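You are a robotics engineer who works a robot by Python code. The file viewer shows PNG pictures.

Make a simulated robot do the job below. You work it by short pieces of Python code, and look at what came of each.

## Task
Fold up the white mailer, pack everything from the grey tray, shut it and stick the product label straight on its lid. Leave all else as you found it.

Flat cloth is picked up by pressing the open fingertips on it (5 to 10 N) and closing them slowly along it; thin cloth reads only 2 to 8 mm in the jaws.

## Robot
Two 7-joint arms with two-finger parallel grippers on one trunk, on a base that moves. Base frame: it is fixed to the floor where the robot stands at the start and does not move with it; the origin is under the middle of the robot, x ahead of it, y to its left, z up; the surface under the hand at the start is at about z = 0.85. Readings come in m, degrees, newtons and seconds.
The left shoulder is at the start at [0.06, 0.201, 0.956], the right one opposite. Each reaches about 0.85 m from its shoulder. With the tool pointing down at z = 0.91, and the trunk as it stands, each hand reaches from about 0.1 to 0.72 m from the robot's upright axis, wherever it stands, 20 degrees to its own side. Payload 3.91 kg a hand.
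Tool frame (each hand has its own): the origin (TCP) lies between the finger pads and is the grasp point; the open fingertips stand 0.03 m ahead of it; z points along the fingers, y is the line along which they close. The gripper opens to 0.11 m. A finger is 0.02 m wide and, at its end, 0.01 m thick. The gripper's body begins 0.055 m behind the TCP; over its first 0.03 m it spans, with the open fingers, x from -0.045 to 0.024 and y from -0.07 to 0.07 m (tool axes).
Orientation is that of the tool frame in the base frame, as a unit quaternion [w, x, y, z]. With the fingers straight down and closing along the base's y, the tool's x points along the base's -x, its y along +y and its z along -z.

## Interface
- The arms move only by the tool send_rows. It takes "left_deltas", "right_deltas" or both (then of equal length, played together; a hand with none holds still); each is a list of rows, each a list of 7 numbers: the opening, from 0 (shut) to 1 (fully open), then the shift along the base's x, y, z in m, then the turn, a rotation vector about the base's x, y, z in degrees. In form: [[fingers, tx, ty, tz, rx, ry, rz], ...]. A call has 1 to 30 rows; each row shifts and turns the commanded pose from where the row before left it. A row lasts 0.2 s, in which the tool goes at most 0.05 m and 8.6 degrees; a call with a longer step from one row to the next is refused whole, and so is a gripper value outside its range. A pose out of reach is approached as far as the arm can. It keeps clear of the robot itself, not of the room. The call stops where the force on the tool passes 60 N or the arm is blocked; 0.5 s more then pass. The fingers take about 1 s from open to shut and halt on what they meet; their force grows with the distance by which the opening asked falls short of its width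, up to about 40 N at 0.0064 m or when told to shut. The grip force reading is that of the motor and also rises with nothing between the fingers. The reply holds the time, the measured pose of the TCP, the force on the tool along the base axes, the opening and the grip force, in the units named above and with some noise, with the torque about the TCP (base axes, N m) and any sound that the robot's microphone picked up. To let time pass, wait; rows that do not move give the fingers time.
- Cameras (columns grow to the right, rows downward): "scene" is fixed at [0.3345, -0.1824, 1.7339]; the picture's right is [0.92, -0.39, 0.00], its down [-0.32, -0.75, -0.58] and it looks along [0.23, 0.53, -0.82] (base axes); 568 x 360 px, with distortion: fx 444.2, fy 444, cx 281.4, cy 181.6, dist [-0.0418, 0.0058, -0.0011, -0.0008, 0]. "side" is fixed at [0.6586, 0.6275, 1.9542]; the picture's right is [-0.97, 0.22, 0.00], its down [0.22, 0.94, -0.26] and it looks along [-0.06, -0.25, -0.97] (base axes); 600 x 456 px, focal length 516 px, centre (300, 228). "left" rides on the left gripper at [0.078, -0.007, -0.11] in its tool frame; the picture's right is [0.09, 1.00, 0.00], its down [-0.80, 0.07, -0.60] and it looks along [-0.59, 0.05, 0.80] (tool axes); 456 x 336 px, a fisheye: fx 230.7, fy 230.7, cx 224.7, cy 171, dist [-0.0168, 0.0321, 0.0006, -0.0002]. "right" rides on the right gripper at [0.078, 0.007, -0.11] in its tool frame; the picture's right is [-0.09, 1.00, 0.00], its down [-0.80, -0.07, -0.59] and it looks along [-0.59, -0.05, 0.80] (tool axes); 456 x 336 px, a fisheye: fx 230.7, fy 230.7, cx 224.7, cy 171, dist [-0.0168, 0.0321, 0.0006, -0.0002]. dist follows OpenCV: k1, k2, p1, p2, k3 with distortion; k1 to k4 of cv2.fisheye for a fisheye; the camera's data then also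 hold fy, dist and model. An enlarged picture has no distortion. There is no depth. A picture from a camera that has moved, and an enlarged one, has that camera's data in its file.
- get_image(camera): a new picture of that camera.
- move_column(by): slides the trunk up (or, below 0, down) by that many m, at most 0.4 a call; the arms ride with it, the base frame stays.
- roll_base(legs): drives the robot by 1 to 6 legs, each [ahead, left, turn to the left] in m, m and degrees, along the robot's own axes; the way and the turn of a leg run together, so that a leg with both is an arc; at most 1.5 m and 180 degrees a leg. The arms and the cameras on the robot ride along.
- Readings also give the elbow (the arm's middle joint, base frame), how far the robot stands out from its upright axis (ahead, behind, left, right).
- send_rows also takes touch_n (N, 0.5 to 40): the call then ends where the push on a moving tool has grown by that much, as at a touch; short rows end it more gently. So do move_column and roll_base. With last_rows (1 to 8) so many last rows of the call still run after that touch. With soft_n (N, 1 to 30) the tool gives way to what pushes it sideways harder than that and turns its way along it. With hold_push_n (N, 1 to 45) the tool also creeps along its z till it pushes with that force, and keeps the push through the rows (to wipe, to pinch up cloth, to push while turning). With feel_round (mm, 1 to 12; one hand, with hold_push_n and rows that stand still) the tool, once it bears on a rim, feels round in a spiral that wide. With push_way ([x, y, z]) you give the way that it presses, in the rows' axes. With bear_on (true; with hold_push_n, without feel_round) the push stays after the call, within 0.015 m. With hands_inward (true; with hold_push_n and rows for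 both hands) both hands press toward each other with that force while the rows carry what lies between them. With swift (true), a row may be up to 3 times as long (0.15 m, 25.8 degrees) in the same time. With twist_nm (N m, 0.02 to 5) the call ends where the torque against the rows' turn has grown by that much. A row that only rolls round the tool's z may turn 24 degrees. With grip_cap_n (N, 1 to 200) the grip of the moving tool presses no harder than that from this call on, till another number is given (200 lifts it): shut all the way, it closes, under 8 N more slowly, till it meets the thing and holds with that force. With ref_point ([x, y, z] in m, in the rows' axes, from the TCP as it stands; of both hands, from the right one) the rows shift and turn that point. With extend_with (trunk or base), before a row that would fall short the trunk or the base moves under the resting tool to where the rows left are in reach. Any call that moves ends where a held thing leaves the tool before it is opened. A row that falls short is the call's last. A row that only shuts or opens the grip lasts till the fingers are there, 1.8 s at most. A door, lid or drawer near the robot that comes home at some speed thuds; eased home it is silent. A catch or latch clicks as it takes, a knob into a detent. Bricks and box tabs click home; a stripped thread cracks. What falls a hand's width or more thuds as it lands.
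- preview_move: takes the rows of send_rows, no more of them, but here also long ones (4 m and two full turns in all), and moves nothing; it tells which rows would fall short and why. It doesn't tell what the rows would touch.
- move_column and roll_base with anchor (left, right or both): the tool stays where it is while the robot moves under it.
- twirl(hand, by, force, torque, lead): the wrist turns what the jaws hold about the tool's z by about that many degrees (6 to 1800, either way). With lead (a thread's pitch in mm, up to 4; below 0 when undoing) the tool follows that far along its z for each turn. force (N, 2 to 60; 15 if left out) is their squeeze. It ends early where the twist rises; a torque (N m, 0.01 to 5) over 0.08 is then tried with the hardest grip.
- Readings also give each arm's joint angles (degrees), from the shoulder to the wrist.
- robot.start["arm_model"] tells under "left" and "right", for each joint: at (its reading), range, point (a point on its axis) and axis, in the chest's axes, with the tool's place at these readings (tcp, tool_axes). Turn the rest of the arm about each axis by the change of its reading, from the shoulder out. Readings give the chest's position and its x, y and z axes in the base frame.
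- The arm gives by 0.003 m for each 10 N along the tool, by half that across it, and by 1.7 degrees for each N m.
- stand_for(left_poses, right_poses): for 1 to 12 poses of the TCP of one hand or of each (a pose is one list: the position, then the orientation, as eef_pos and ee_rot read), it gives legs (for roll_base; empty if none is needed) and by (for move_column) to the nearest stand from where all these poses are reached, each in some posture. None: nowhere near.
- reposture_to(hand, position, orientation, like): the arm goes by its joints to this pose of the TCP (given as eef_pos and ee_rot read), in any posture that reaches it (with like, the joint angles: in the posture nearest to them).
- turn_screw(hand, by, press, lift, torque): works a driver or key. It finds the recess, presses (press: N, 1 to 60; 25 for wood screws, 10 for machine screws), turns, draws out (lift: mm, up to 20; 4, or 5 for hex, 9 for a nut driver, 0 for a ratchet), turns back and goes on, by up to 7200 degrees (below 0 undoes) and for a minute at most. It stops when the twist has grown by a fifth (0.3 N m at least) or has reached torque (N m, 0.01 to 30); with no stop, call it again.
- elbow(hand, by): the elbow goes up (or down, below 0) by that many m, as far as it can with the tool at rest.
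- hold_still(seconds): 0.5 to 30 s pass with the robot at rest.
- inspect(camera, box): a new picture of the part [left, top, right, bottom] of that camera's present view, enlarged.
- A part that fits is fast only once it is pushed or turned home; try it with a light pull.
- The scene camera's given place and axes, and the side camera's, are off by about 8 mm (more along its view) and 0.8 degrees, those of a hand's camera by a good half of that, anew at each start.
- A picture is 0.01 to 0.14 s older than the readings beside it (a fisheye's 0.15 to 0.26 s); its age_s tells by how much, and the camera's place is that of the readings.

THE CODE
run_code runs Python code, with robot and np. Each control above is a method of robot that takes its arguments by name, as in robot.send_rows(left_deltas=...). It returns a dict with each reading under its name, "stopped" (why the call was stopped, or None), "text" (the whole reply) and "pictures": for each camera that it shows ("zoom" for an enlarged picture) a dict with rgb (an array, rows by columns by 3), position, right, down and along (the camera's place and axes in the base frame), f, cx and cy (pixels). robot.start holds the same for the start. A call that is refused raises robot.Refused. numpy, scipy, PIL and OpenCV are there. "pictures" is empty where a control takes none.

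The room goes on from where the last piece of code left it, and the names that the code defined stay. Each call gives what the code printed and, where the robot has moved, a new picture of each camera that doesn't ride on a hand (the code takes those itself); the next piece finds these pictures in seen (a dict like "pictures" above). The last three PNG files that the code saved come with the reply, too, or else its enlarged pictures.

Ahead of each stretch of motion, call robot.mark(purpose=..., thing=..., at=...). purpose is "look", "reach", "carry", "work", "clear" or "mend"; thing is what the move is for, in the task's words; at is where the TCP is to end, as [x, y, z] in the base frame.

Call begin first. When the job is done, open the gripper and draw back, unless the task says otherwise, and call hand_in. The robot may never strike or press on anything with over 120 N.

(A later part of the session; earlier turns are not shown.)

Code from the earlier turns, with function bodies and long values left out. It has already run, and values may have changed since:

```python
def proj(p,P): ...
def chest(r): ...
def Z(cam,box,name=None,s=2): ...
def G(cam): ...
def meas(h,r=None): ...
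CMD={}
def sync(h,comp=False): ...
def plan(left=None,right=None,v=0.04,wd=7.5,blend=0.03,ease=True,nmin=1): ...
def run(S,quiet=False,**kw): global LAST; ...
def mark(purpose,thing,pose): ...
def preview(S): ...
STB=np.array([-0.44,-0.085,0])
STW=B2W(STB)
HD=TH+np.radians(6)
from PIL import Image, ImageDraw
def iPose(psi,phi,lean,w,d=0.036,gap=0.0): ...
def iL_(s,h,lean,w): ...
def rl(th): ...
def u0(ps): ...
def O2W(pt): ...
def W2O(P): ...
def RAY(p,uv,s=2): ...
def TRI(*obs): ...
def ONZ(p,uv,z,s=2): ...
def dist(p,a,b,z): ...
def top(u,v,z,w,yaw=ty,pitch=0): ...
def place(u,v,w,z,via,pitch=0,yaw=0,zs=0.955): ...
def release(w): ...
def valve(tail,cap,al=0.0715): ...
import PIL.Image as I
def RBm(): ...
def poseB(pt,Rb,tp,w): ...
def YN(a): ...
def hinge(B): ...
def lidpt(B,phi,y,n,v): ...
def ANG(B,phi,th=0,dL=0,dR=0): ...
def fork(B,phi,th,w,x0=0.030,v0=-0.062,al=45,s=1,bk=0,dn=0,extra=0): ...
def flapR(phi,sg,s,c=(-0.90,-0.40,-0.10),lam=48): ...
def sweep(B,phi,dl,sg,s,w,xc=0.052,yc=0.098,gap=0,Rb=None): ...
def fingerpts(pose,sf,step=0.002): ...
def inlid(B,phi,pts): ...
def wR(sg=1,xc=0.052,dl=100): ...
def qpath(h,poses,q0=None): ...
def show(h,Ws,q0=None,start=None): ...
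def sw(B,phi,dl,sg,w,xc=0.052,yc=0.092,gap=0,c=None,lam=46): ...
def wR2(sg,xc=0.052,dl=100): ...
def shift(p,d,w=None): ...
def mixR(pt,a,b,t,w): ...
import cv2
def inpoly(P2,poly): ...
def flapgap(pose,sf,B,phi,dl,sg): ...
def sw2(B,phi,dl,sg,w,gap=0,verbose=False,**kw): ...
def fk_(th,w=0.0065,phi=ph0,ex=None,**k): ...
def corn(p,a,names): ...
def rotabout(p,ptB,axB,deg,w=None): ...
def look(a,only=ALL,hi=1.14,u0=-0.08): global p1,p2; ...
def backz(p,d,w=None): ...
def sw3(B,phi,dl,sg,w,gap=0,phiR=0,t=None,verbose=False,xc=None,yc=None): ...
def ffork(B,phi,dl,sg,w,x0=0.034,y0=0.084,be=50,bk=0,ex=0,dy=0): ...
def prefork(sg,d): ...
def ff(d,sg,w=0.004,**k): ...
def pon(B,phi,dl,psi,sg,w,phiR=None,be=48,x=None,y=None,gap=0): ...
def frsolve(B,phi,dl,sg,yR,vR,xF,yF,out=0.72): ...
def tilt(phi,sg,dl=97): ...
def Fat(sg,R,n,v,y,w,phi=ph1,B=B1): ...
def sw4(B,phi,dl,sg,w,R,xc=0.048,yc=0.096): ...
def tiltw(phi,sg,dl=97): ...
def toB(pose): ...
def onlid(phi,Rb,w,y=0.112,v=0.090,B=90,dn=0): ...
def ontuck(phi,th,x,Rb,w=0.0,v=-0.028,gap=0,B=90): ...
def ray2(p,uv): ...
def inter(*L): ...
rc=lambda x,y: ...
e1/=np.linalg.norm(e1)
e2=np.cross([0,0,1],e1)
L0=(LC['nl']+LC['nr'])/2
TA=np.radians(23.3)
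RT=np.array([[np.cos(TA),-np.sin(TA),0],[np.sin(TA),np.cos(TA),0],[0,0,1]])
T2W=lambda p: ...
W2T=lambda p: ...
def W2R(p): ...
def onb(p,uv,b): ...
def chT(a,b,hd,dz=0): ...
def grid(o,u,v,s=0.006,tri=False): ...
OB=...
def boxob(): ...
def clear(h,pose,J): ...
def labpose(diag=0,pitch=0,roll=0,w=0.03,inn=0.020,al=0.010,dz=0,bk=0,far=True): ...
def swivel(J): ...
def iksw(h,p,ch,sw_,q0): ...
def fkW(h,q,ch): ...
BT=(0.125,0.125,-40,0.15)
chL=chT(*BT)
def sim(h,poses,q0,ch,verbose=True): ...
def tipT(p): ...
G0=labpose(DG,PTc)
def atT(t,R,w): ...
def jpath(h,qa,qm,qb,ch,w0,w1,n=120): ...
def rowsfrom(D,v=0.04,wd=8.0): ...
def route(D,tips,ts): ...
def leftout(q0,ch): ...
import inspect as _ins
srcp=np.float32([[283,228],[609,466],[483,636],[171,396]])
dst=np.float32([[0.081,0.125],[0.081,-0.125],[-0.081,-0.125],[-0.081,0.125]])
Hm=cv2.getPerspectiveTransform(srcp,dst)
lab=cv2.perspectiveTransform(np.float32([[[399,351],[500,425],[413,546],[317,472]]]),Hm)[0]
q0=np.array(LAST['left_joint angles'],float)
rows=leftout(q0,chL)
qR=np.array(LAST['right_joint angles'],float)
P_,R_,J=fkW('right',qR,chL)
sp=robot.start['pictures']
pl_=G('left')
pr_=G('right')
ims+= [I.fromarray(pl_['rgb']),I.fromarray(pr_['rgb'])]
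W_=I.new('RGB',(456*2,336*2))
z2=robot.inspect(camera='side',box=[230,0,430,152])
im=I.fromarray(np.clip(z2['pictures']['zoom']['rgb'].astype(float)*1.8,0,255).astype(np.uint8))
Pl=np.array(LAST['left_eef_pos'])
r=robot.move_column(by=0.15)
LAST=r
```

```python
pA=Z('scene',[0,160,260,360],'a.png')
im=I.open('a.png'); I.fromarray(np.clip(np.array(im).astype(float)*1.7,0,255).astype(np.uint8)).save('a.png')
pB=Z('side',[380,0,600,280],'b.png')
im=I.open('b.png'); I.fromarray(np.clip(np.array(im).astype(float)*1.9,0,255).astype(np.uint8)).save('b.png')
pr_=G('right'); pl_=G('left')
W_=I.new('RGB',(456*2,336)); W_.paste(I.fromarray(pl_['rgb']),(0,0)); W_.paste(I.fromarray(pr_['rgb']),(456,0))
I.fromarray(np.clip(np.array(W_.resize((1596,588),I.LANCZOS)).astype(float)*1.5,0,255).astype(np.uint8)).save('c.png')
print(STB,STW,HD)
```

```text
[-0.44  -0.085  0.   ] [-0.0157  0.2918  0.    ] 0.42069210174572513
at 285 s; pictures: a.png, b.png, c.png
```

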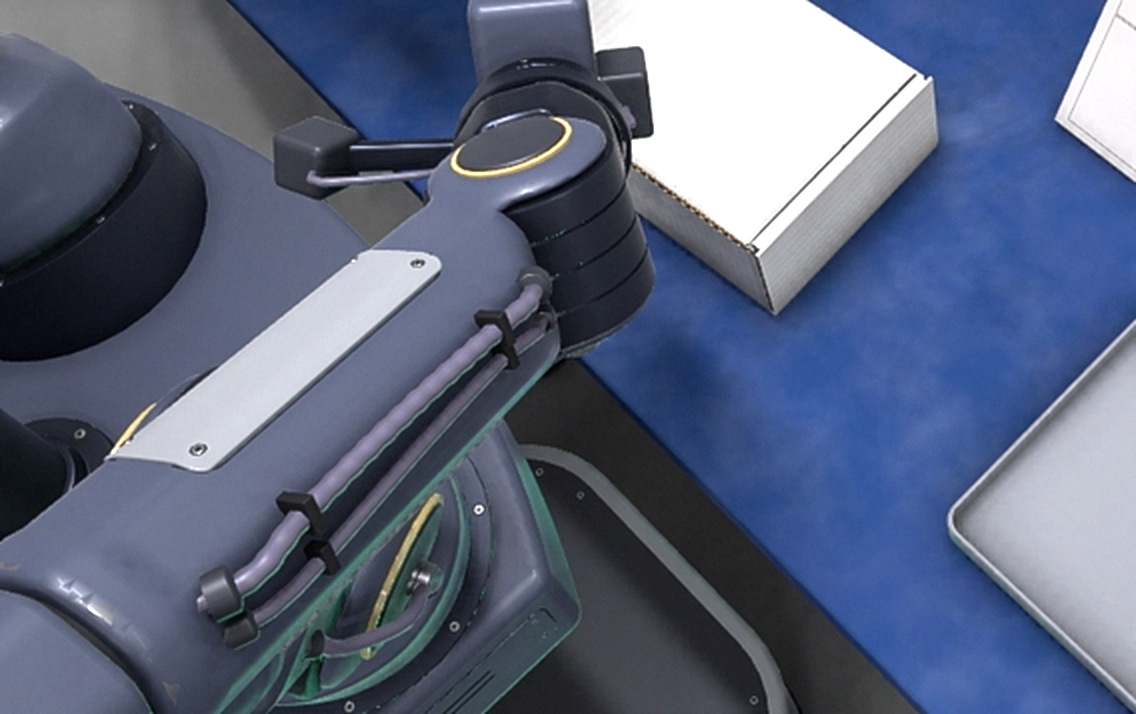

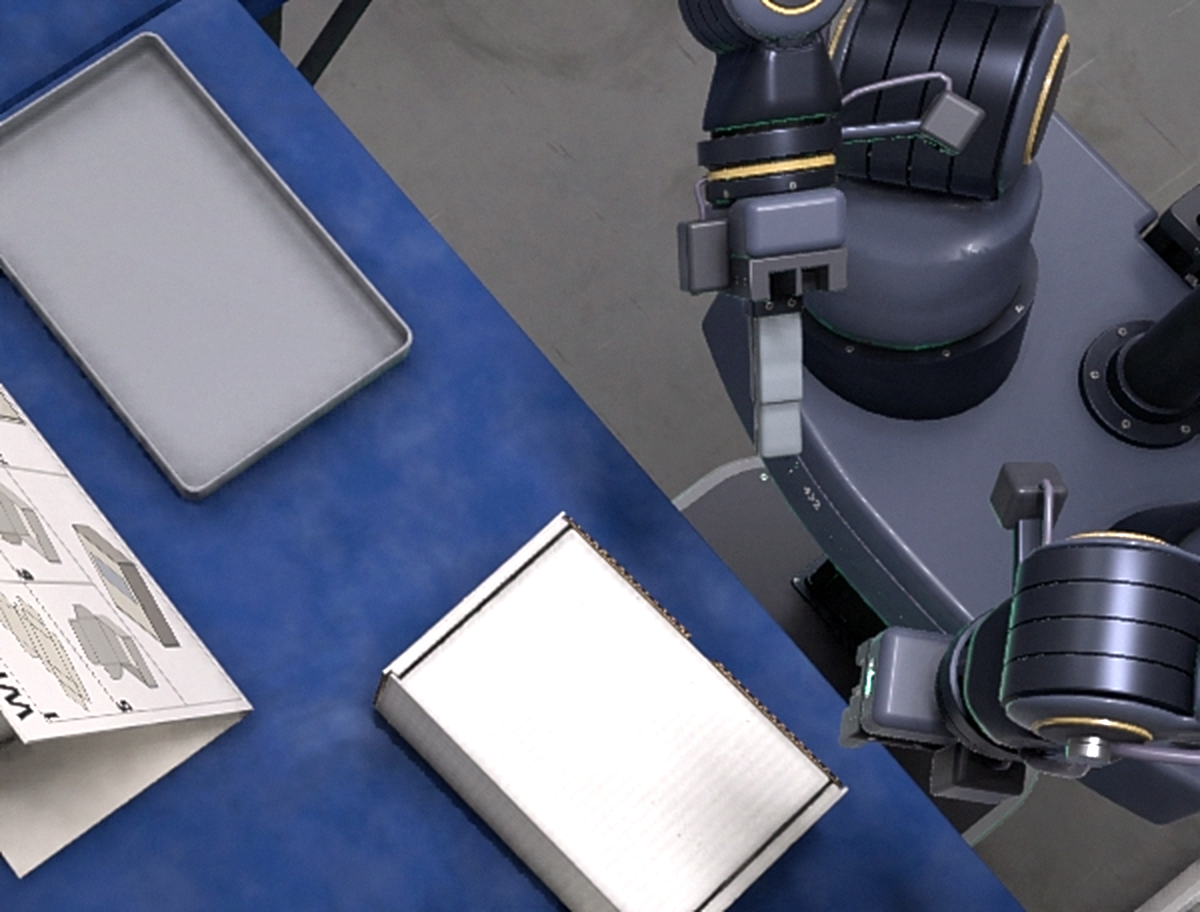

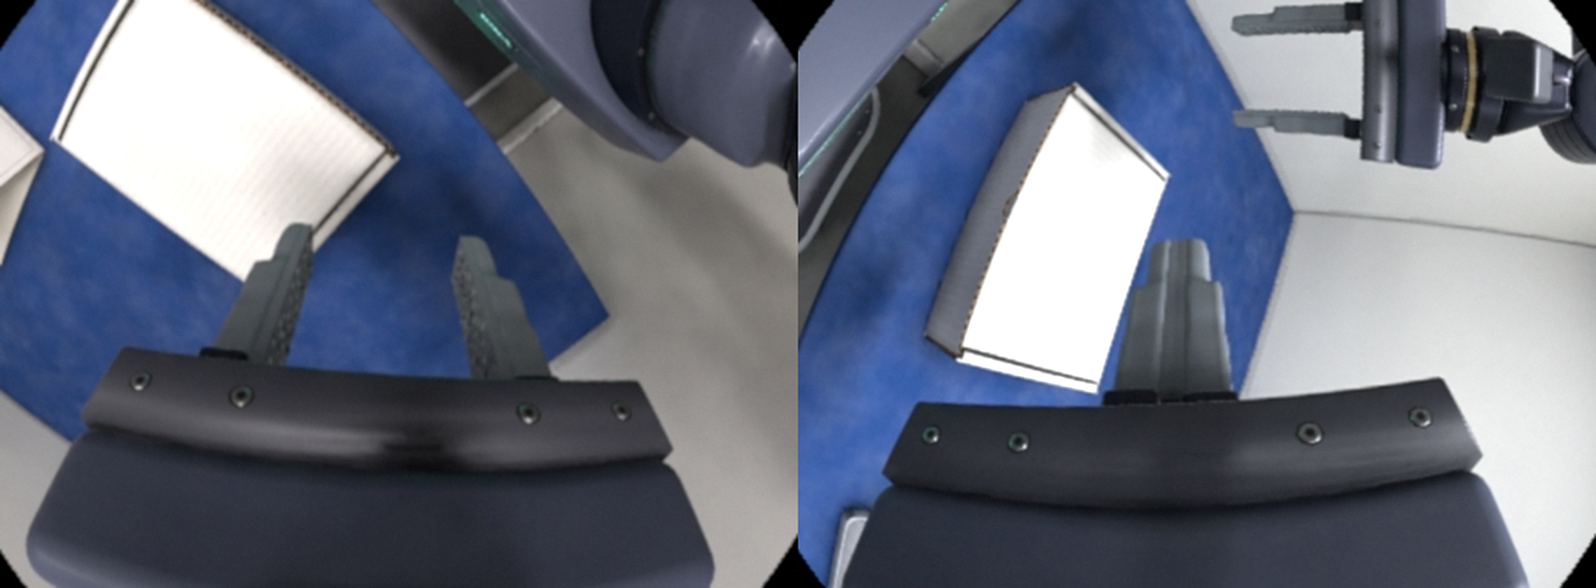

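```python
chP=np.array(LAST['chest position']); chA=np.array(LAST['chest axes'])
toR=lambda X:np.round(np.r_[(chA@(np.array(X)-chP))[:2],X[2]],3)
for nm,p_,uv in [('side R corner',pB,(703,325)),('side L corner',pB,(1165,823)),('side L2',pB,(1075,780)),('side mid',pB,(850,590)),('side rear R',pB,(1057,113)),('scene R low',pA,(581,617)),('scene R top',pA,(548,577)),('scene R front',pA,(507,423)),('scene rear',pA,(460,712))]:
    print(nm,[toR(ONZ(p_,uv,z_)) for z_ in (0.88,0.905,0.93,0.95)])
X=TRI((pB,(703,325)),(pA,(581,617))); print(X)
```

```text
side R corner [array([ 0.138, -0.222,  0.88 ]), array([ 0.152, -0.216,  0.905]), array([ 0.167, -0.21 ,  0.93 ]), array([ 0.178, -0.205,  0.95 ])]
side L corner [array([0.134, 0.226, 0.88 ]), array([0.149, 0.221, 0.905]), array([0.163, 0.217, 0.93 ]), array([0.175, 0.213, 0.95 ])]
side L2 [array([0.161, 0.17 , 0.88 ]), array([0.174, 0.167, 0.905]), array([0.188, 0.164, 0.93 ]), array([0.2  , 0.161, 0.95 ])]
side mid [array([ 0.189, -0.015,  0.88 ]), array([ 0.202, -0.014,  0.905]), array([ 0.215, -0.013,  0.93 ]), array([ 0.226, -0.012,  0.95 ])]
side rear R [array([-0.179, -0.195,  0.88 ]), array([-0.157, -0.19 ,  0.905]), array([-0.135, -0.184,  0.93 ]), array([-0.118, -0.18 ,  0.95 ])]
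scene R low [array([ 0.128, -0.233,  0.88 ]), array([ 0.128, -0.243,  0.905]), array([ 0.128, -0.253,  0.93 ]), array([ 0.127, -0.261,  0.95 ])]
scene R top [array([ 0.13 , -0.203,  0.88 ]), array([ 0.129, -0.213,  0.905]), array([ 0.129, -0.224,  0.93 ]), array([ 0.128, -0.233,  0.95 ])]
scene R front [array([ 0.168, -0.113,  0.88 ]), array([ 0.167, -0.126,  0.905]), array([ 0.165, -0.14 ,  0.93 ]), array([ 0.164, -0.151,  0.95 ])]
scene rear [array([ 0.055, -0.225,  0.88 ]), array([ 0.057, -0.236,  0.905]), array([ 0.059, -0.246,  0.93 ]), array([ 0.06 , -0.254,  0.95 ])]
(array([0.1955, 0.1318, 0.8638]), np.float64(0.0002937870121470398))
at 285 s; pictures: none, as the robot has not moved
```

```python
for nm,pp in [('G0',G0),('pre',labpose(7,2,bk=0.05,w=0.036))]:
    q,e=iksw('left',pp,chL,55,[50,70,30,70,60,70,140]); J=fkW('left',q,chL)[2]
    print(nm,np.round(q),e,'sh',np.round(W2T(J[1]),3),'el',np.round(W2T(J[3]),3),'wr',np.round(W2T(J[5]),3),round(np.linalg.norm(J[5]-J[1]),3))
deck=np.array([[0.128,0.226],[0.152,0.172],[0.172,0.09],[0.181,0],[0.152,-0.172],[0.128,-0.226],[-0.19,0.2],[-0.19,-0.2]])
def decka(a,hd):
    t=np.radians(hd); return a+(deck[:,0]*np.cos(t)-deck[:,1]*np.sin(t)).max()
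print(robot.start['arm_model']['left'])
for hd in (-25,-40,-55,-70):
  for b_ in (0.05,0.125,0.2):
    a_=0.317-decka(0,hd)
    ch=chT(a_,b_,hd,0.15); q,e=iksw('left',G0,ch,55,[50,70,30,70,60,70,140]); J=fkW('left',q,ch)[2]
    print(hd,round(a_,3),b_,np.round(q).astype(int),np.round(e,4),'sh',np.round(W2T(J[1]),3),round(np.linalg.norm(J[5]-J[1]),3),clear('left',G0,J))
```

```text
G0 [ 41.  81.  37.  42.  60.  41. 138.] 8.881784197001252e-13 sh [0.299 0.241 1.108] el [0.636 0.249 1.08 ] wr [0.862 0.091 0.934] 0.608
pre [ 49.  77.  38.  54.  63.  41. 132.] 1.1102230246251565e-13 sh [0.299 0.241 1.108] el [0.632 0.3   1.097] wr [0.843 0.137 0.935] 0.58
{'at': [2.62, -13.65, 1.12, 90.79, -20.21, 101.56, -5.84], 'range': [[-129.0, 129.0], [-84.0, 118.0], [-147.0, 147.0], [2.0, 152.0], [-164.0, 164.0], [-115.0, 115.0], [-172.0, 172.0]], 'point': [[0.0592, 0.1455, -0.1508], [0.059, 0.2005, 0.0005], [0.0351, 0.2332, 0.0934], [-0.0209, 0.3095, 0.3103], [0.0764, 0.3194, 0.3304], [0.2831, 0.3405, 0.3731], [0.2832, 0.3406, 0.3031]], 'axis': [[-0.0009, 0.3421, 0.9397], [-0.0454, 0.9387, -0.3417], [0.2366, -0.3223, -0.9166], [-0.0263, 0.9409, -0.3376], [-0.9744, -0.0996, -0.2015], [-0.1018, 0.9948, 0.0008], [-0.001, -0.0009, 1.0]], 'slides': [False, False, False, False, False, False, False], 'tcp': [0.2833, 0.3407, 0.1681], 'tool_axes': [[-1.0, 0.0, -0.001], [0.0, 1.0, 0.0009], [0.001, 0.0009, -1.0]]}
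-25 0.105 0.05 [ 19 100   2   0  75  58 163] 1.6674 sh [0.244 0.207 1.108] 0.65 {'hand-foot': 0.03, 'hand-gusset': 0.026, 'hand-disp': 0.009, 'hand-table': 0.026, 'wrist-foot': 0.031, 'wrist-gusset': 0.031, 'wrist-table': 0.032, 'fore-sheet': -0.007, 'fore-foot': 0.037, 'fore-box': 0.031, 'fore-table': 0.039, 'elbow-box': 0.024, 'upper-box': 0.034}
-25 0.105 0.125 [ 12 102   0   0  79  50 162] 14.8305 sh [0.244 0.282 1.108] 0.65 {'hand-foot': 0.03, 'hand-gusset': 0.026, 'hand-disp': 0.009, 'hand-table': 0.026, 'wrist-foot': 0.032, 'wrist-gusset': 0.031, 'wrist-table': 0.032, 'fore-sheet': 0.004, 'fore-box': 0.032, 'elbow-box': 0.026, 'upper-box': 0.036}
-25 0.105 0.2 [  6 103 172   0 -91  42 162] 35.6172 sh [0.244 0.357 1.108] 0.65 {'hand-foot': 0.03, 'hand-gusset': 0.026, 'hand-disp': 0.009, 'hand-table': 0.026, 'wrist-foot': 0.033, 'wrist-gusset': 0.031, 'wrist-table': 0.032, 'fore-sheet': 0.012, 'fore-box': 0.033, 'elbow-box': 0.03, 'upper-box': 0.04}
-40 0.074 0.05 [ 41  88  38  18  45  56 156] 0.0 sh [0.248 0.166 1.108] 0.642 {'hand-foot': 0.03, 'hand-gusset': 0.026, 'hand-disp': 0.009, 'hand-table': 0.026, 'wrist-foot': 0.031, 'wrist-gusset': 0.031, 'wrist-table': 0.032, 'fore-sheet': 0.0, 'fore-foot': 0.037, 'fore-table': 0.039}
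-40 0.074 0.125 [ 30  96   4   0  76  55 163] 3.9167 sh [0.248 0.241 1.108] 0.65 {'hand-foot': 0.03, 'hand-gusset': 0.026, 'hand-disp': 0.009, 'hand-table': 0.026, 'wrist-foot': 0.031, 'wrist-gusset': 0.031, 'wrist-table': 0.032, 'fore-sheet': -0.002, 'fore-foot': 0.037, 'fore-box': 0.032, 'elbow-box': 0.024, 'upper-box': 0.034}
-40 0.074 0.2 [ 23  98 178   0 -97  47 162] 20.3927 sh [0.248 0.316 1.108] 0.65 {'hand-foot': 0.03, 'hand-gusset': 0.026, 'hand-disp': 0.009, 'hand-table': 0.026, 'wrist-foot': 0.032, 'wrist-gusset': 0.031, 'wrist-table': 0.032, 'fore-sheet': 0.008, 'fore-box': 0.033, 'elbow-box': 0.027, 'upper-box': 0.037}
-55 0.058 0.05 [ 64  80  44  28  46  56 152] 0.0 sh [0.257 0.117 1.108] 0.63 {'hand-foot': 0.03, 'hand-gusset': 0.026, 'hand-disp': 0.009, 'hand-table': 0.026, 'wrist-foot': 0.031, 'wrist-gusset': 0.031, 'wrist-table': 0.032, 'fore-sheet': 0.001, 'fore-foot': 0.037, 'fore-table': 0.039}
-55 0.058 0.125 [ 55  83  41  22  48  52 153] 0.0 sh [0.257 0.192 1.108] 0.638 {'hand-foot': 0.03, 'hand-gusset': 0.026, 'hand-disp': 0.009, 'hand-table': 0.026, 'wrist-foot': 0.031, 'wrist-gusset': 0.031, 'wrist-table': 0.032, 'fore-sheet': 0.009, 'fore-foot': 0.037, 'fore-table': 0.039}
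-55 0.058 0.2 [ 41  93   4   0  80  53 162] 2.725 sh [0.257 0.267 1.108] 0.65 {'hand-foot': 0.03, 'hand-gusset': 0.026, 'hand-disp': 0.009, 'hand-table': 0.026, 'wrist-foot': 0.031, 'wrist-gusset': 0.031, 'wrist-table': 0.032, 'fore-sheet': 0.004, 'fore-foot': 0.037, 'fore-box': 0.033, 'fore-table': 0.04, 'elbow-box': 0.024, 'upper-box': 0.034}
-70 0.061 0.05 [ 87  76  51  36  45  57 150] 0.0 sh [0.269 0.063 1.108] 0.618 {'hand-foot': 0.03, 'hand-gusset': 0.026, 'hand-disp': 0.009, 'hand-table': 0.026, 'wrist-foot': 0.031, 'wrist-gusset': 0.031, 'wrist-table': 0.032, 'fore-sheet': -0.002, 'fore-foot': 0.037, 'fore-table': 0.039}
-70 0.061 0.125 [ 79  77  48  36  49  51 147] 0.0 sh [0.269 0.138 1.108] 0.619 {'hand-foot': 0.03, 'hand-gusset': 0.026, 'hand-disp': 0.009, 'hand-table': 0.026, 'wrist-foot': 0.031, 'wrist-gusset': 0.031, 'wrist-table': 0.032, 'fore-sheet': 0.01, 'fore-foot': 0.037, 'fore-table': 0.039}
-70 0.061 0.2 [ 70  79  46  29  52  47 148] 0.0 sh [0.269 0.213 1.108] 0.629 {'hand-foot': 0.03, 'hand-gusset': 0.026, 'hand-disp': 0.009, 'hand-table': 0.026, 'wrist-foot': 0.031, 'wrist-gusset': 0.031, 'wrist-table': 0.032, 'fore-sheet': 0.018, 'fore-foot': 0.037, 'fore-table': 0.039}
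at 285 s; pictures: none, as the robot has not moved
```

```python
Gl=(G0[0]+[0,0,0.04],G0[1],0)
for a_,b_,hd in [(0.125,0.125,-40),(0.14,0.125,-40),(0.14,0.16,-40),(0.14,0.19,-40),(0.13,0.16,-48),(0.155,0.16,-32)]:
    ch=chT(a_,b_,hd,0.186); print(a_,b_,hd,'deck a',round(decka(a_,hd),3))
    for sw_ in (20,35,50,65):
        o=[]
        for pp in (G0,Gl):
            q,e=iksw('left',pp,ch,sw_,[50,70,30,70,60,70,140]); J=fkW('left',q,ch)[2]; c=clear('left',pp,J)
            o.append((c.get('fore-sheet'),c.get('wrist-sheet'),c.get('wrist-gusset')))
        print('   ',sw_,np.round(q).astype(int),round(np.linalg.norm(J[5]-J[1]),3),o)
```

```text
0.125 0.125 -40 deck a 0.368
    20 [ 29  77   2  42  96  54 134] 0.606 [(0.009, None, 0.031), (0.005, None, None)]
    35 [ 35  78  17  42  81  48 134] 0.606 [(0.018, None, 0.031), (0.014, None, None)]
    50 [ 39  80  32  42  66  43 137] 0.606 [(0.026, None, 0.031), (0.022, None, None)]
    65 [ 44  83  47  42  49  38 141] 0.606 [(0.033, None, 0.031), (0.028, None, None)]
0.14 0.125 -40 deck a 0.383
    20 [ 29  74   2  49  98  54 129] 0.593 [(0.011, None, 0.031), (0.007, None, None)]
    35 [ 35  75  17  49  85  48 129] 0.593 [(0.022, None, 0.031), (0.017, None, None)]
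    50 [ 41  78  32  49  70  41 131] 0.593 [(0.032, None, 0.031), (0.026, None, None)]
    65 [ 45  82  47  49  53  36 136] 0.593 [(0.039, None, 0.031), (0.033, None, None)]
0.14 0.16 -40 deck a 0.383
    20 [ 26  77   1  44 100  51 131] 0.602 [(0.015, None, 0.031), (0.01, None, None)]
    35 [ 31  78  16  44  86  45 130] 0.602 [(0.025, None, 0.031), (0.019, None, None)]
    50 [ 36  80  31  44  71  40 132] 0.602 [(0.034, None, 0.031), (0.028, None, None)]
    65 [ 41  84  46  44  54  35 137] 0.602 [(None, None, 0.031), (0.034, None, None)]
0.14 0.19 -40 deck a 0.383
    20 [ 23  80   1  39 100  49 133] 0.612 [(0.019, None, 0.031), (0.013, None, None)]
    35 [ 28  81  16  39  86  44 132] 0.612 [(0.027, None, 0.031), (0.021, None, None)]
    50 [ 32  83  31  39  71  39 134] 0.612 [(0.035, None, 0.031), (0.029, None, None)]
    65 [ 36  86  45  39  54  34 138] 0.612 [(None, None, 0.031), (0.035, None, None)]
0.13 0.16 -48 deck a 0.384
    20 [ 36  72   3  49 100  53 128] 0.591 [(0.013, None, 0.031), (0.008, None, None)]
    35 [ 42  73  19  49  87  47 128] 0.591 [(0.024, None, 0.031), (0.018, None, None)]
    50 [ 48  76  34  49  72  41 130] 0.591 [(0.034, None, 0.031), (0.027, None, None)]
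    65 [ 53  80  49  49  54  35 135] 0.591 [(None, None, 0.031), (0.035, None, None)]
0.155 0.16 -32 deck a 0.383
    20 [ 16  83   0  39 100  49 133] 0.612 [(0.018, None, 0.031), (0.012, None, None)]
    35 [ 21  83  15  39  86  44 133] 0.612 [(0.026, None, 0.031), (0.02, None, None)]
    50 [ 25  85  29  39  70  39 135] 0.612 [(0.034, None, 0.031), (0.028, None, None)]
    65 [ 29  88  44  39  53  34 139] 0.612 [(0.039, None, 0.031), (0.034, None, None)]
at 285 s; pictures: none, as the robot has not moved
```

```python
def arcleg(a,b,hd):
    x,y,h=LAST['robot x, y, heading']; tg=T2W((a,b,0))[:2]-[x,y]; hh=np.radians(h)
    d=np.array([[np.cos(hh),np.sin(hh)],[-np.sin(hh),np.cos(hh)]])@tg; th=TA+np.radians(hd)-hh
    V=np.array([[np.sin(th),-(1-np.cos(th))],[1-np.cos(th),np.sin(th)]])/th
    l=np.linalg.solve(V,d); return [float(l[0]),float(l[1]),float(np.degrees(th))]
leg=arcleg(0.133,0.16,-40); print(leg)
robot.mark(purpose='reach',thing='product label',at=[float(x) for x in G0[0]])
r=robot.move_column(by=0.035); LAST=r; print(r['stopped'],r['chest position'])
r=robot.roll_base(legs=[leg]); LAST=r; print(r['text'])
sync('left'); sync('right')
print(np.round(W2T(np.r_[LAST['robot x, y, heading'][:2],0]),4), LAST['robot x, y, heading'][2]-np.degrees(TA))
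```

```text
[0.06976656578091822, -0.09522052397656021, -40.5]
None [-0.0133, 0.288, 1.1417]
t: 295.6
left_eef_pos: [0.3978, 0.1739, 1.1472]
left_ee_rot: [-0.058, -0.218, 0.974, 0.021]
left_contact_force: [0.5, -0.6, -0.4]
left_wrist_torque: [-0.02, 0.0, 0.0]
left_gripper_width: 0.0546
left_finger_force: 0.1
left_joint angles: [-0.1, 18.3, 38.6, 108.6, -22.0, 76.1, 91.7]
left_elbow: [0.3092, 0.4476, 1.4443]
right_eef_pos: [0.3001, 0.0127, 1.1702]
right_ee_rot: [0.152, 0.402, 0.774, 0.465]
right_contact_force: [0.2, -0.1, 1.1]
right_wrist_torque: [0.0, 0.0, 0.03]
right_gripper_width: 0.0002
right_finger_force: 30.4
right_joint angles: [-27.2, -24.0, -22.9, 143.9, 38.3, 35.0, 9.3]
right_elbow: [-0.1049, -0.1318, 1.4128]
trunk travel left (down, up): [-0.586, 0.004]
robot x, y, heading: [0.0576, 0.1993, -17.5]
stands out: [0.412, 0.287, 0.386, 0.44]
chest position: [0.061, 0.1987, 1.1412]
chest axes: [[0.9553, -0.2955, -0.0009], [0.2955, 0.9553, 0.0003], [0.0008, -0.0006, 1.0]]
[0.1317 0.1603 0.    ] -40.8
at 296 s; pictures: scene, side
```

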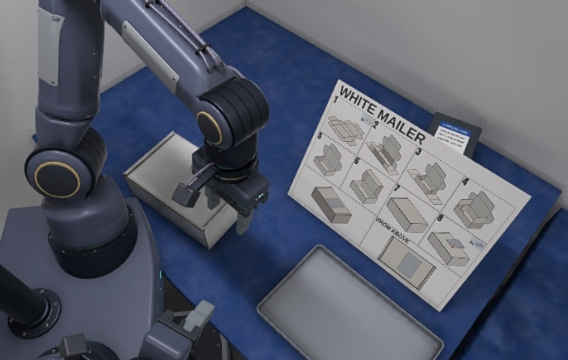

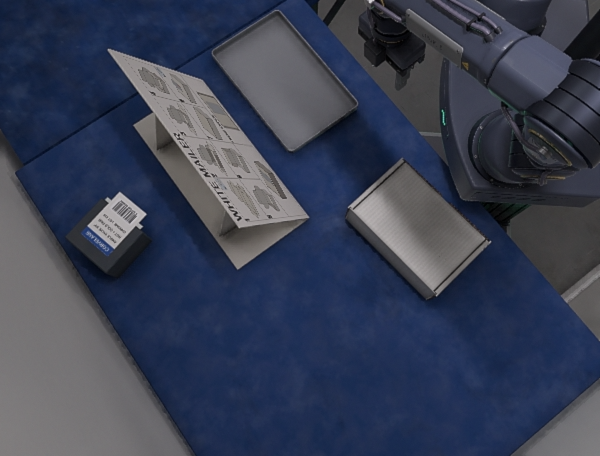

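```python
def leftout2(q0,ch):
    Vp=atT((0.915,0.085,0.975),G0[1],0.036)
    qV,e=iksw('left',Vp,ch,52,[50,70,30,70,60,70,140])
    D=jpath('left',q0,np.array([66,30,44,108,28,62,122.]),qV,ch,0.0546,0.036)
    D[0]=CMD['left']
    return rowsfrom(route(D,[W2T(D[0][0]+0.03*D[0][1][:,2]),(0.53,0.095,1.085),(0.69,0.175,1.04),(0.84,0.16,0.998),(0.915,0.085,0.975)],[0,0.3,0.6,0.85,1]))
q0=np.array(LAST['left_joint angles'],float); ch=chest(LAST)
rowsL=leftout2(q0,ch); print(len(rowsL))
qe=sim('left',rowsL,q0,ch)
preview({'left':rowsL})
```

```text
26
0 [0.435 0.009 1.116] [  2  18  38 108 -20  76  91] 0.0 sw 33
1 [0.444 0.018 1.113] [  6  17  36 108 -16  76  91] 0.0 sw 32
2 [0.454 0.028 1.11 ] [ 10  16  34 108 -12  76  90] 0.0 sw 32
3 [0.463 0.038 1.106] [ 14  16  33 108  -8  76  90] 0.0 sw 32
4 [0.474 0.047 1.103] [ 18  15  31 108  -4  76  89] 0.0 sw 31
5 [0.484 0.058 1.099] [ 22  15  28 108  -1  77  88] 0.0 sw 30
6 [0.496 0.068 1.096] [ 26  16  26 107   3  77  87] 0.0 sw 29
7 [0.509 0.078 1.092] [ 30  16  24 107   6  78  87] 0.0 sw 28
8 [0.522 0.089 1.087] [ 33  17  22 106  10  79  86] 0.0 sw 27
9 [0.537 0.1   1.083] [ 37  18  19 104  13  80  86] 0.0 sw 26
10 [0.554 0.112 1.078] [ 40  20  17 103  16  82  86] 0.0 sw 25
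11 [0.572 0.123 1.073] [ 44  22  15 100  19  83  87] 0.0 sw 23
12 [0.592 0.135 1.067] [47 25 13 98 22 85 88] 0.0 sw 22
13 [0.613 0.146 1.061] [50 28 12 95 25 87 90] 0.0 sw 21
14 [0.635 0.156 1.055] [52 31 10 92 29 88 92] 0.0 sw 19
15 [0.659 0.165 1.049] [55 34  9 88 33 90 95] 0.0 sw 18
16 [0.684 0.173 1.042] [57 37  8 84 37 91 98] 0.0 sw 17
17 [0.71  0.179 1.035] [ 58  40   8  81  42  91 102] 0.0 sw 17
18 [0.737 0.183 1.027] [ 60  44   7  77  46  91 106] 0.0 sw 17
19 [0.765 0.184 1.019] [ 60  47   7  74  51  90 111] 0.0 sw 17
20 [0.794 0.18  1.011] [ 61  50   8  71  56  87 115] 0.0 sw 17
21 [0.822 0.17  1.003] [ 60  53   9  69  61  84 119] 0.0 sw 18
22 [0.85  0.153 0.995] [ 59  55  10  68  66  79 123] 0.0 sw 20
23 [0.877 0.129 0.987] [ 58  58  11  68  72  72 125] 0.0 sw 22
24 [0.903 0.1   0.979] [ 55  60  13  67  78  65 126] 0.0001 sw 25
25 [0.915 0.085 0.975] [ 54  62  14  66  81  62 127] 0.0 sw 27
{}
preview: every row is in reach
at 296 s; pictures: scene, side
```

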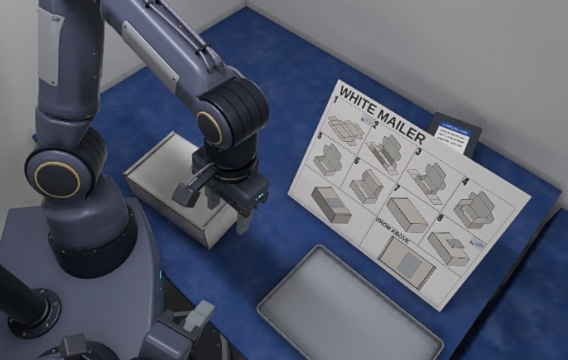

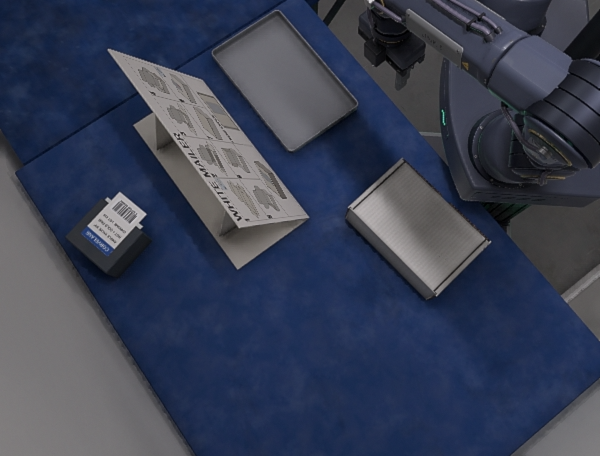

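```python
mark('reach','product label',G0)
run({'left':rowsL})
print(LAST['text'])
q0=np.array(LAST['left_joint angles'],float); ch=chest(LAST); J=fkW('left',q0,ch)[2]; print('swivel',swivel(J),np.round(W2T(J[3]),3))
pl_=G('left'); I.fromarray(pl_['rgb']).resize((1140,840),I.LANCZOS).save('a.png')
```

```text
t 301.8 stopped: None | left joints allow a turn about the tool's z of: [360.0, -40.0]
left tipB [ 0.4051 -0.189   0.9745] F [ 0.  -1.   0.2] T [ 0.02 -0.01 -0.01] w 0.0356 gf 0.1 err mm [ 1.5  0.6 -0.4] 0.4deg elb [0.139 0.12  1.212] q [ 54  62  14  67  82  62 126]
t: 301.8
left_eef_pos: [0.7867, 0.4625, 0.9756]
left_ee_rot: [0.642, 0.664, 0.277, 0.265]
left_contact_force: [0.5, -0.9, 0.2]
left_wrist_torque: [0.02, 0.0, -0.01]
left_gripper_width: 0.0356
left_finger_force: 0.1
left_joint angles: [53.5, 61.6, 13.7, 66.6, 81.9, 62.3, 126.4]
left_elbow: [0.4282, 0.5894, 1.2115]
right_eef_pos: [0.2996, 0.0135, 1.1702]
right_ee_rot: [0.152, 0.402, 0.774, 0.464]
right_contact_force: [0.5, 0.4, 0.5]
right_wrist_torque: [0.01, 0.03, -0.01]
right_gripper_width: 0.0002
right_finger_force: 30.8
right_joint angles: [-27.2, -24.0, -22.8, 143.8, 38.2, 35.1, 9.3]
right_elbow: [-0.1049, -0.1318, 1.4128]
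left joints allow a turn about the tool's z of: [360.0, -40.0]
trunk travel left (down, up): [-0.586, 0.004]
robot x, y, heading: [0.0576, 0.1994, -17.5]
stands out: [0.649, 0.287, 0.626, 0.439]
chest position: [0.0609, 0.1997, 1.1422]
chest axes: [[0.9554, -0.2954, -0.001], [0.2954, 0.9554, -0.0007], [0.0012, 0.0004, 1.0]]
swivel 26.386372604630093 [0.626 0.371 1.212]
at 302 s; pictures: scene, side, a.png
```

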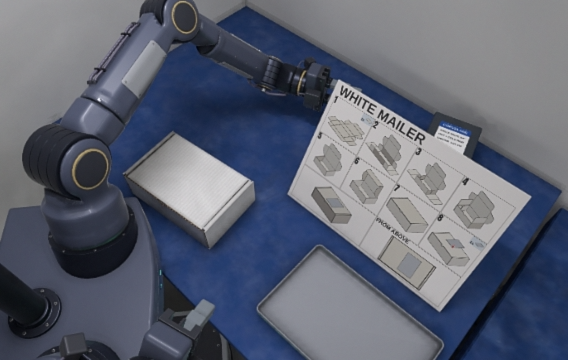

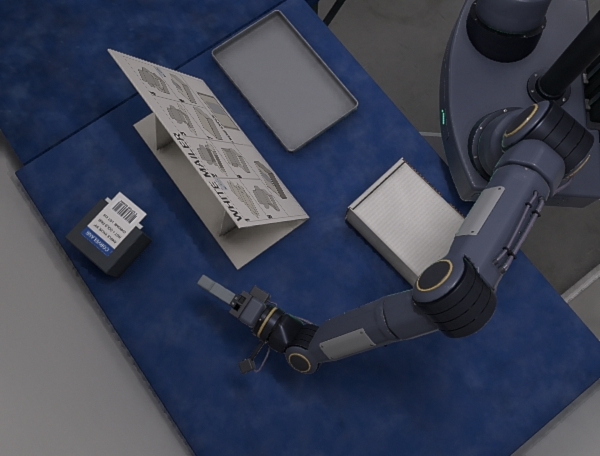

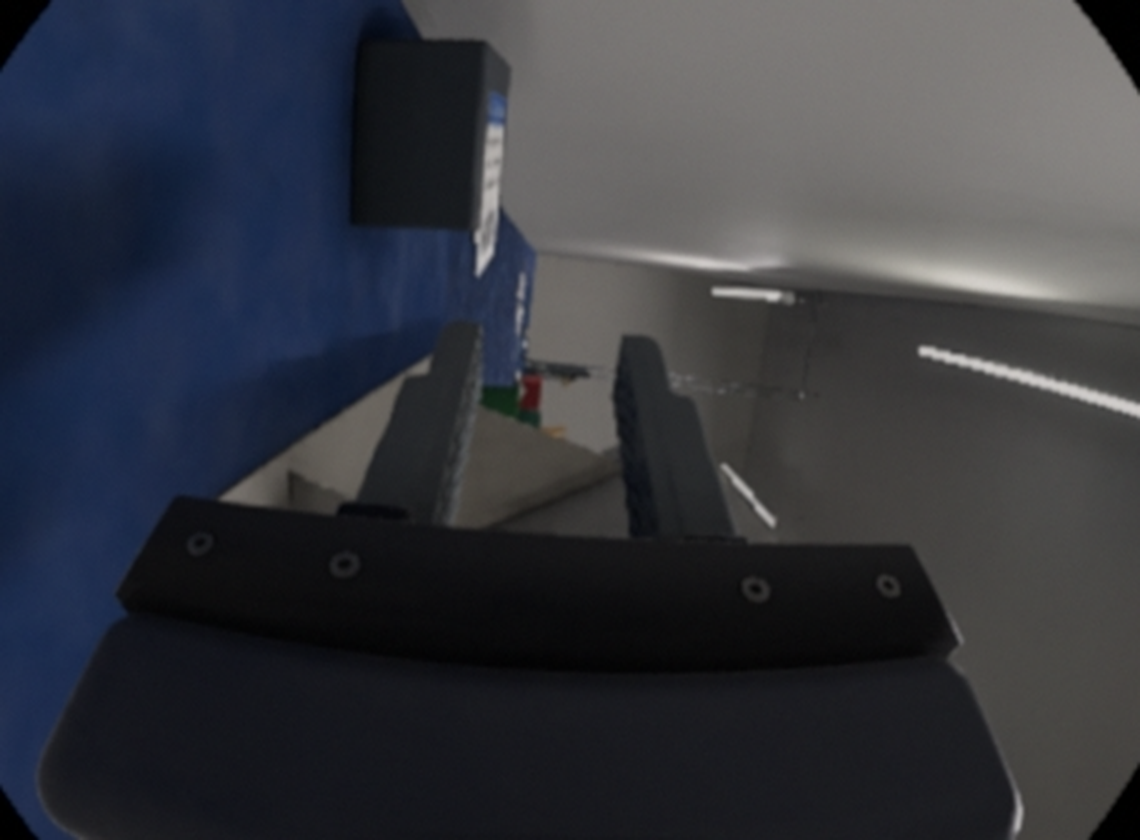

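```python
PRE=labpose(7,2,bk=0.05,w=0.036)
S=plan(left=[atT((0.925,0.03,0.94),G0[1],0.036),PRE,G0],v=0.03)
qe=sim('left',S['left'],q0,ch)
J=fkW('left',q0,ch)[2]
p2=Z('side',[180,230,500,400],'a.png')
im=I.open('a.png').convert('RGB'); im=I.fromarray(np.clip(np.array(im).astype(float)*1.6,0,255).astype(np.uint8)); dr=ImageDraw.Draw(im)
def pj(p,X,s=2): 
    u=np.array(proj(p,np.array(X))).reshape(-1); return (float(u[0]*s+0.5*(s-1)),float(u[1]*s+0.5*(s-1)))
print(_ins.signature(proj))
ax_=J[5]-J[3]; ax_/=np.linalg.norm(ax_); vw=np.array(p2['position'])-(J[3]+J[5])/2; n_=np.cross(ax_,vw); n_/=np.linalg.norm(n_)
for o in (0,0.045,-0.045): dr.line([pj(p2,J[3]+o*n_),pj(p2,J[5]+o*n_)],fill=(255,0,0))
tp_=CMD['left'][0]+0.03*CMD['left'][1][:,2]
dr.line([pj(p2,J[5]),pj(p2,tp_)],fill=(0,255,0))
im.save('a.png')
```

```text
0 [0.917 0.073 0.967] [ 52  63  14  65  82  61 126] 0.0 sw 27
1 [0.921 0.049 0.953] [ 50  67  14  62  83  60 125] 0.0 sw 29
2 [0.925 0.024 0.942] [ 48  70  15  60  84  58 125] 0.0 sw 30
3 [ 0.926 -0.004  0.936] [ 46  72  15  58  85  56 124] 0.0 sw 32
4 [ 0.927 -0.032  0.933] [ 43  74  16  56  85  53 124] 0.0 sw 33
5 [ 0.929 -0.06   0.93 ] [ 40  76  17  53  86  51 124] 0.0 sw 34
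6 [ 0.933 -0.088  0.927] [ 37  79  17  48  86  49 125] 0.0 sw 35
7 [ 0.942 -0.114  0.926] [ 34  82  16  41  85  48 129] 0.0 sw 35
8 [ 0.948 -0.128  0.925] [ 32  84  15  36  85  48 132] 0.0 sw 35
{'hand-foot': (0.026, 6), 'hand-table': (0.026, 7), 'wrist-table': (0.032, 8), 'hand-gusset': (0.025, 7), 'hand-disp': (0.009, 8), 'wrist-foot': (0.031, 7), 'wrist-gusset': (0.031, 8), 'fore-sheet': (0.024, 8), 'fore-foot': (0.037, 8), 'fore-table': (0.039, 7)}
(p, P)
at 302 s; pictures: a.png
```

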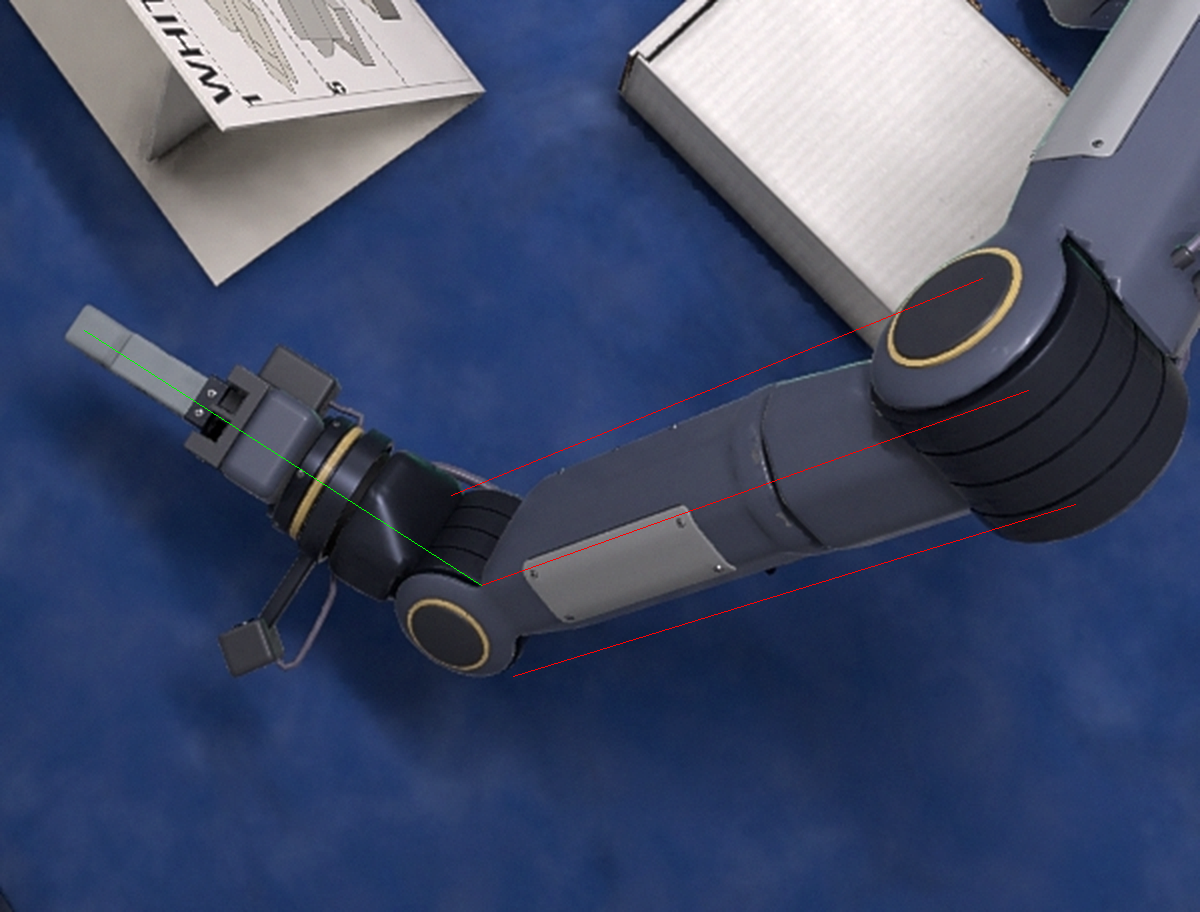

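```python
S=plan(left=[atT((0.925,0.03,0.94),G0[1],0.036),PRE],v=0.03)
run(S)
q0=np.array(LAST['left_joint angles'],float); ch=chest(LAST); J=fkW('left',q0,ch)[2]; print('swivel',swivel(J),clear('left',meas('left'),J))
pl_=Z('left',[130,20,330,200],'a.png')
p2=Z('side',[70,170,290,340],'b.png')
im=I.open('b.png').convert('RGB'); im=I.fromarray(np.clip(np.array(im).astype(float)*1.6,0,255).astype(np.uint8)); dr=ImageDraw.Draw(im)
LAB=np.array([L0+0.0381*e2,L0-0.0381*e2,L0-0.0381*e2+0.1143*e1,L0+0.0381*e2+0.1143*e1])
def poly(dr,p,P,c): 
    u=[pj(p,x) for x in P]; dr.line(u+[u[0]],fill=c)
poly(dr,p2,LAB,(255,0,0))
def fingrect(pose,sg,dy=0.0,L=0.03):
    P,R,w=pose[:3]; return [P+R@np.array([x,sg*(w/2+dy),z]) for x,z in ((-0.01,0.03),(0.01,0.03),(0.01,0.03-L),(-0.01,0.03-L))]
M=meas('left'); sgU=1 if M[1][2,1]>0 else -1
poly(dr,p2,fingrect(M,sgU,0.01),(0,255,0)); poly(dr,p2,fingrect((G0[0],G0[1],0),1),(0,255,255)); im.save('b.png')
im=I.open('a.png').convert('RGB'); im=I.fromarray(np.clip(np.array(im).astype(float)*1.6,0,255).astype(np.uint8)); dr=ImageDraw.Draw(im)
poly(dr,pl_,LAB,(255,0,0)); poly(dr,pl_,fingrect(M,1),(0,255,0)); poly(dr,pl_,fingrect(M,-1),(0,255,0)); im.save('a.png')
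```

```text
t 303.5 stopped: None | left joints allow a turn about the tool's z of: [300.0, -40.0]
left tipB [ 0.4047 -0.356   0.9255] F [ 0.2  0.6 -0.1] T [-0.    0.01  0.01] w 0.0356 gf 0.0 err mm [ 0.5  0.3 -1.7] 0.3deg elb [0.155 0.019 1.139] q [ 39  78  18  51  86  50 124]
Traceback (most recent call last):
  File "code227", line 4, in <module>
    q0=np.array(LAST['left_joint angles'],float); ch=chest(LAST); J=fkW('left',q0,ch)[2]; print('swivel',swivel(J),clear('left',meas('left'),J))
                                                                                                                   ~~~~~^^^^^^^^^^^^^^^^^^^^^^^
  File "code206", line 18, in clear
    hp=handpts(h,pose[2],pose[0],pose[1],0.006,False); out={}
                 ~~~~^^^
IndexError: tuple index out of range
at 304 s; pictures: scene, side
```

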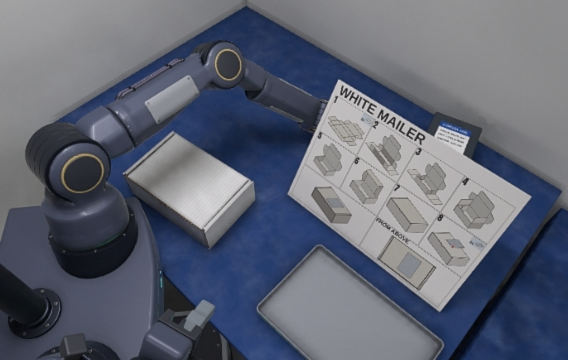

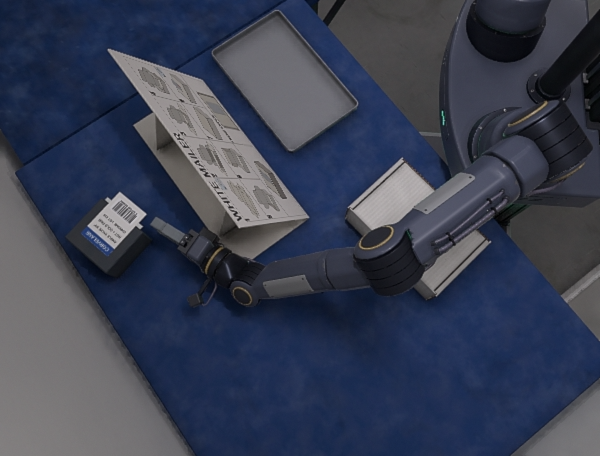

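```python
def ms(h): 
    m=meas(h); return (m[0],m[1],LAST[h+'_gripper_width'])
M=ms('left')
print('swivel',swivel(J),clear('left',M,J))
LAB=np.array([L0+0.0381*e2,L0-0.0381*e2,L0-0.0381*e2+0.1143*e1,L0+0.0381*e2+0.1143*e1])
def poly(dr,p,P,c): 
    u=[pj(p,x) for x in P]; dr.line(u+[u[0]],fill=c)
def fingrect(pose,sg,dy=0.0,L=0.03):
    P,R,w=pose[:3]; return [P+R@np.array([x,sg*(w/2+dy),z]) for x,z in ((-0.01,0.03),(0.01,0.03),(0.01,0.03-L),(-0.01,0.03-L))]
def opn(n,g=1.6):
    im=I.open(n).convert('RGB'); im=I.fromarray(np.clip(np.array(im).astype(float)*g,0,255).astype(np.uint8)); return im,ImageDraw.Draw(im)
pl_=Z('left',[130,10,330,190],'a.png')
p2=Z('side',[70,170,230,292],'b.png')
im,dr=opn('b.png'); poly(dr,p2,LAB,(255,0,0)); sgU=1 if M[1][2,1]>0 else -1
poly(dr,p2,fingrect(M,sgU,0.01),(0,255,0)); poly(dr,p2,fingrect((G0[0],G0[1],0),1),(0,255,255)); im.save('b.png')
im,dr=opn('a.png'); poly(dr,pl_,LAB,(255,0,0)); poly(dr,pl_,fingrect(M,1),(0,255,0)); poly(dr,pl_,fingrect(M,-1),(0,255,0)); im.save('a.png')
```

```text
swivel 35.72882559696854 {'hand-foot': 0.024, 'hand-gusset': 0.025, 'hand-disp': 0.022, 'hand-table': 0.026, 'wrist-foot': 0.032, 'wrist-table': 0.032, 'fore-table': 0.039}
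at 304 s; pictures: b.png, a.png
```

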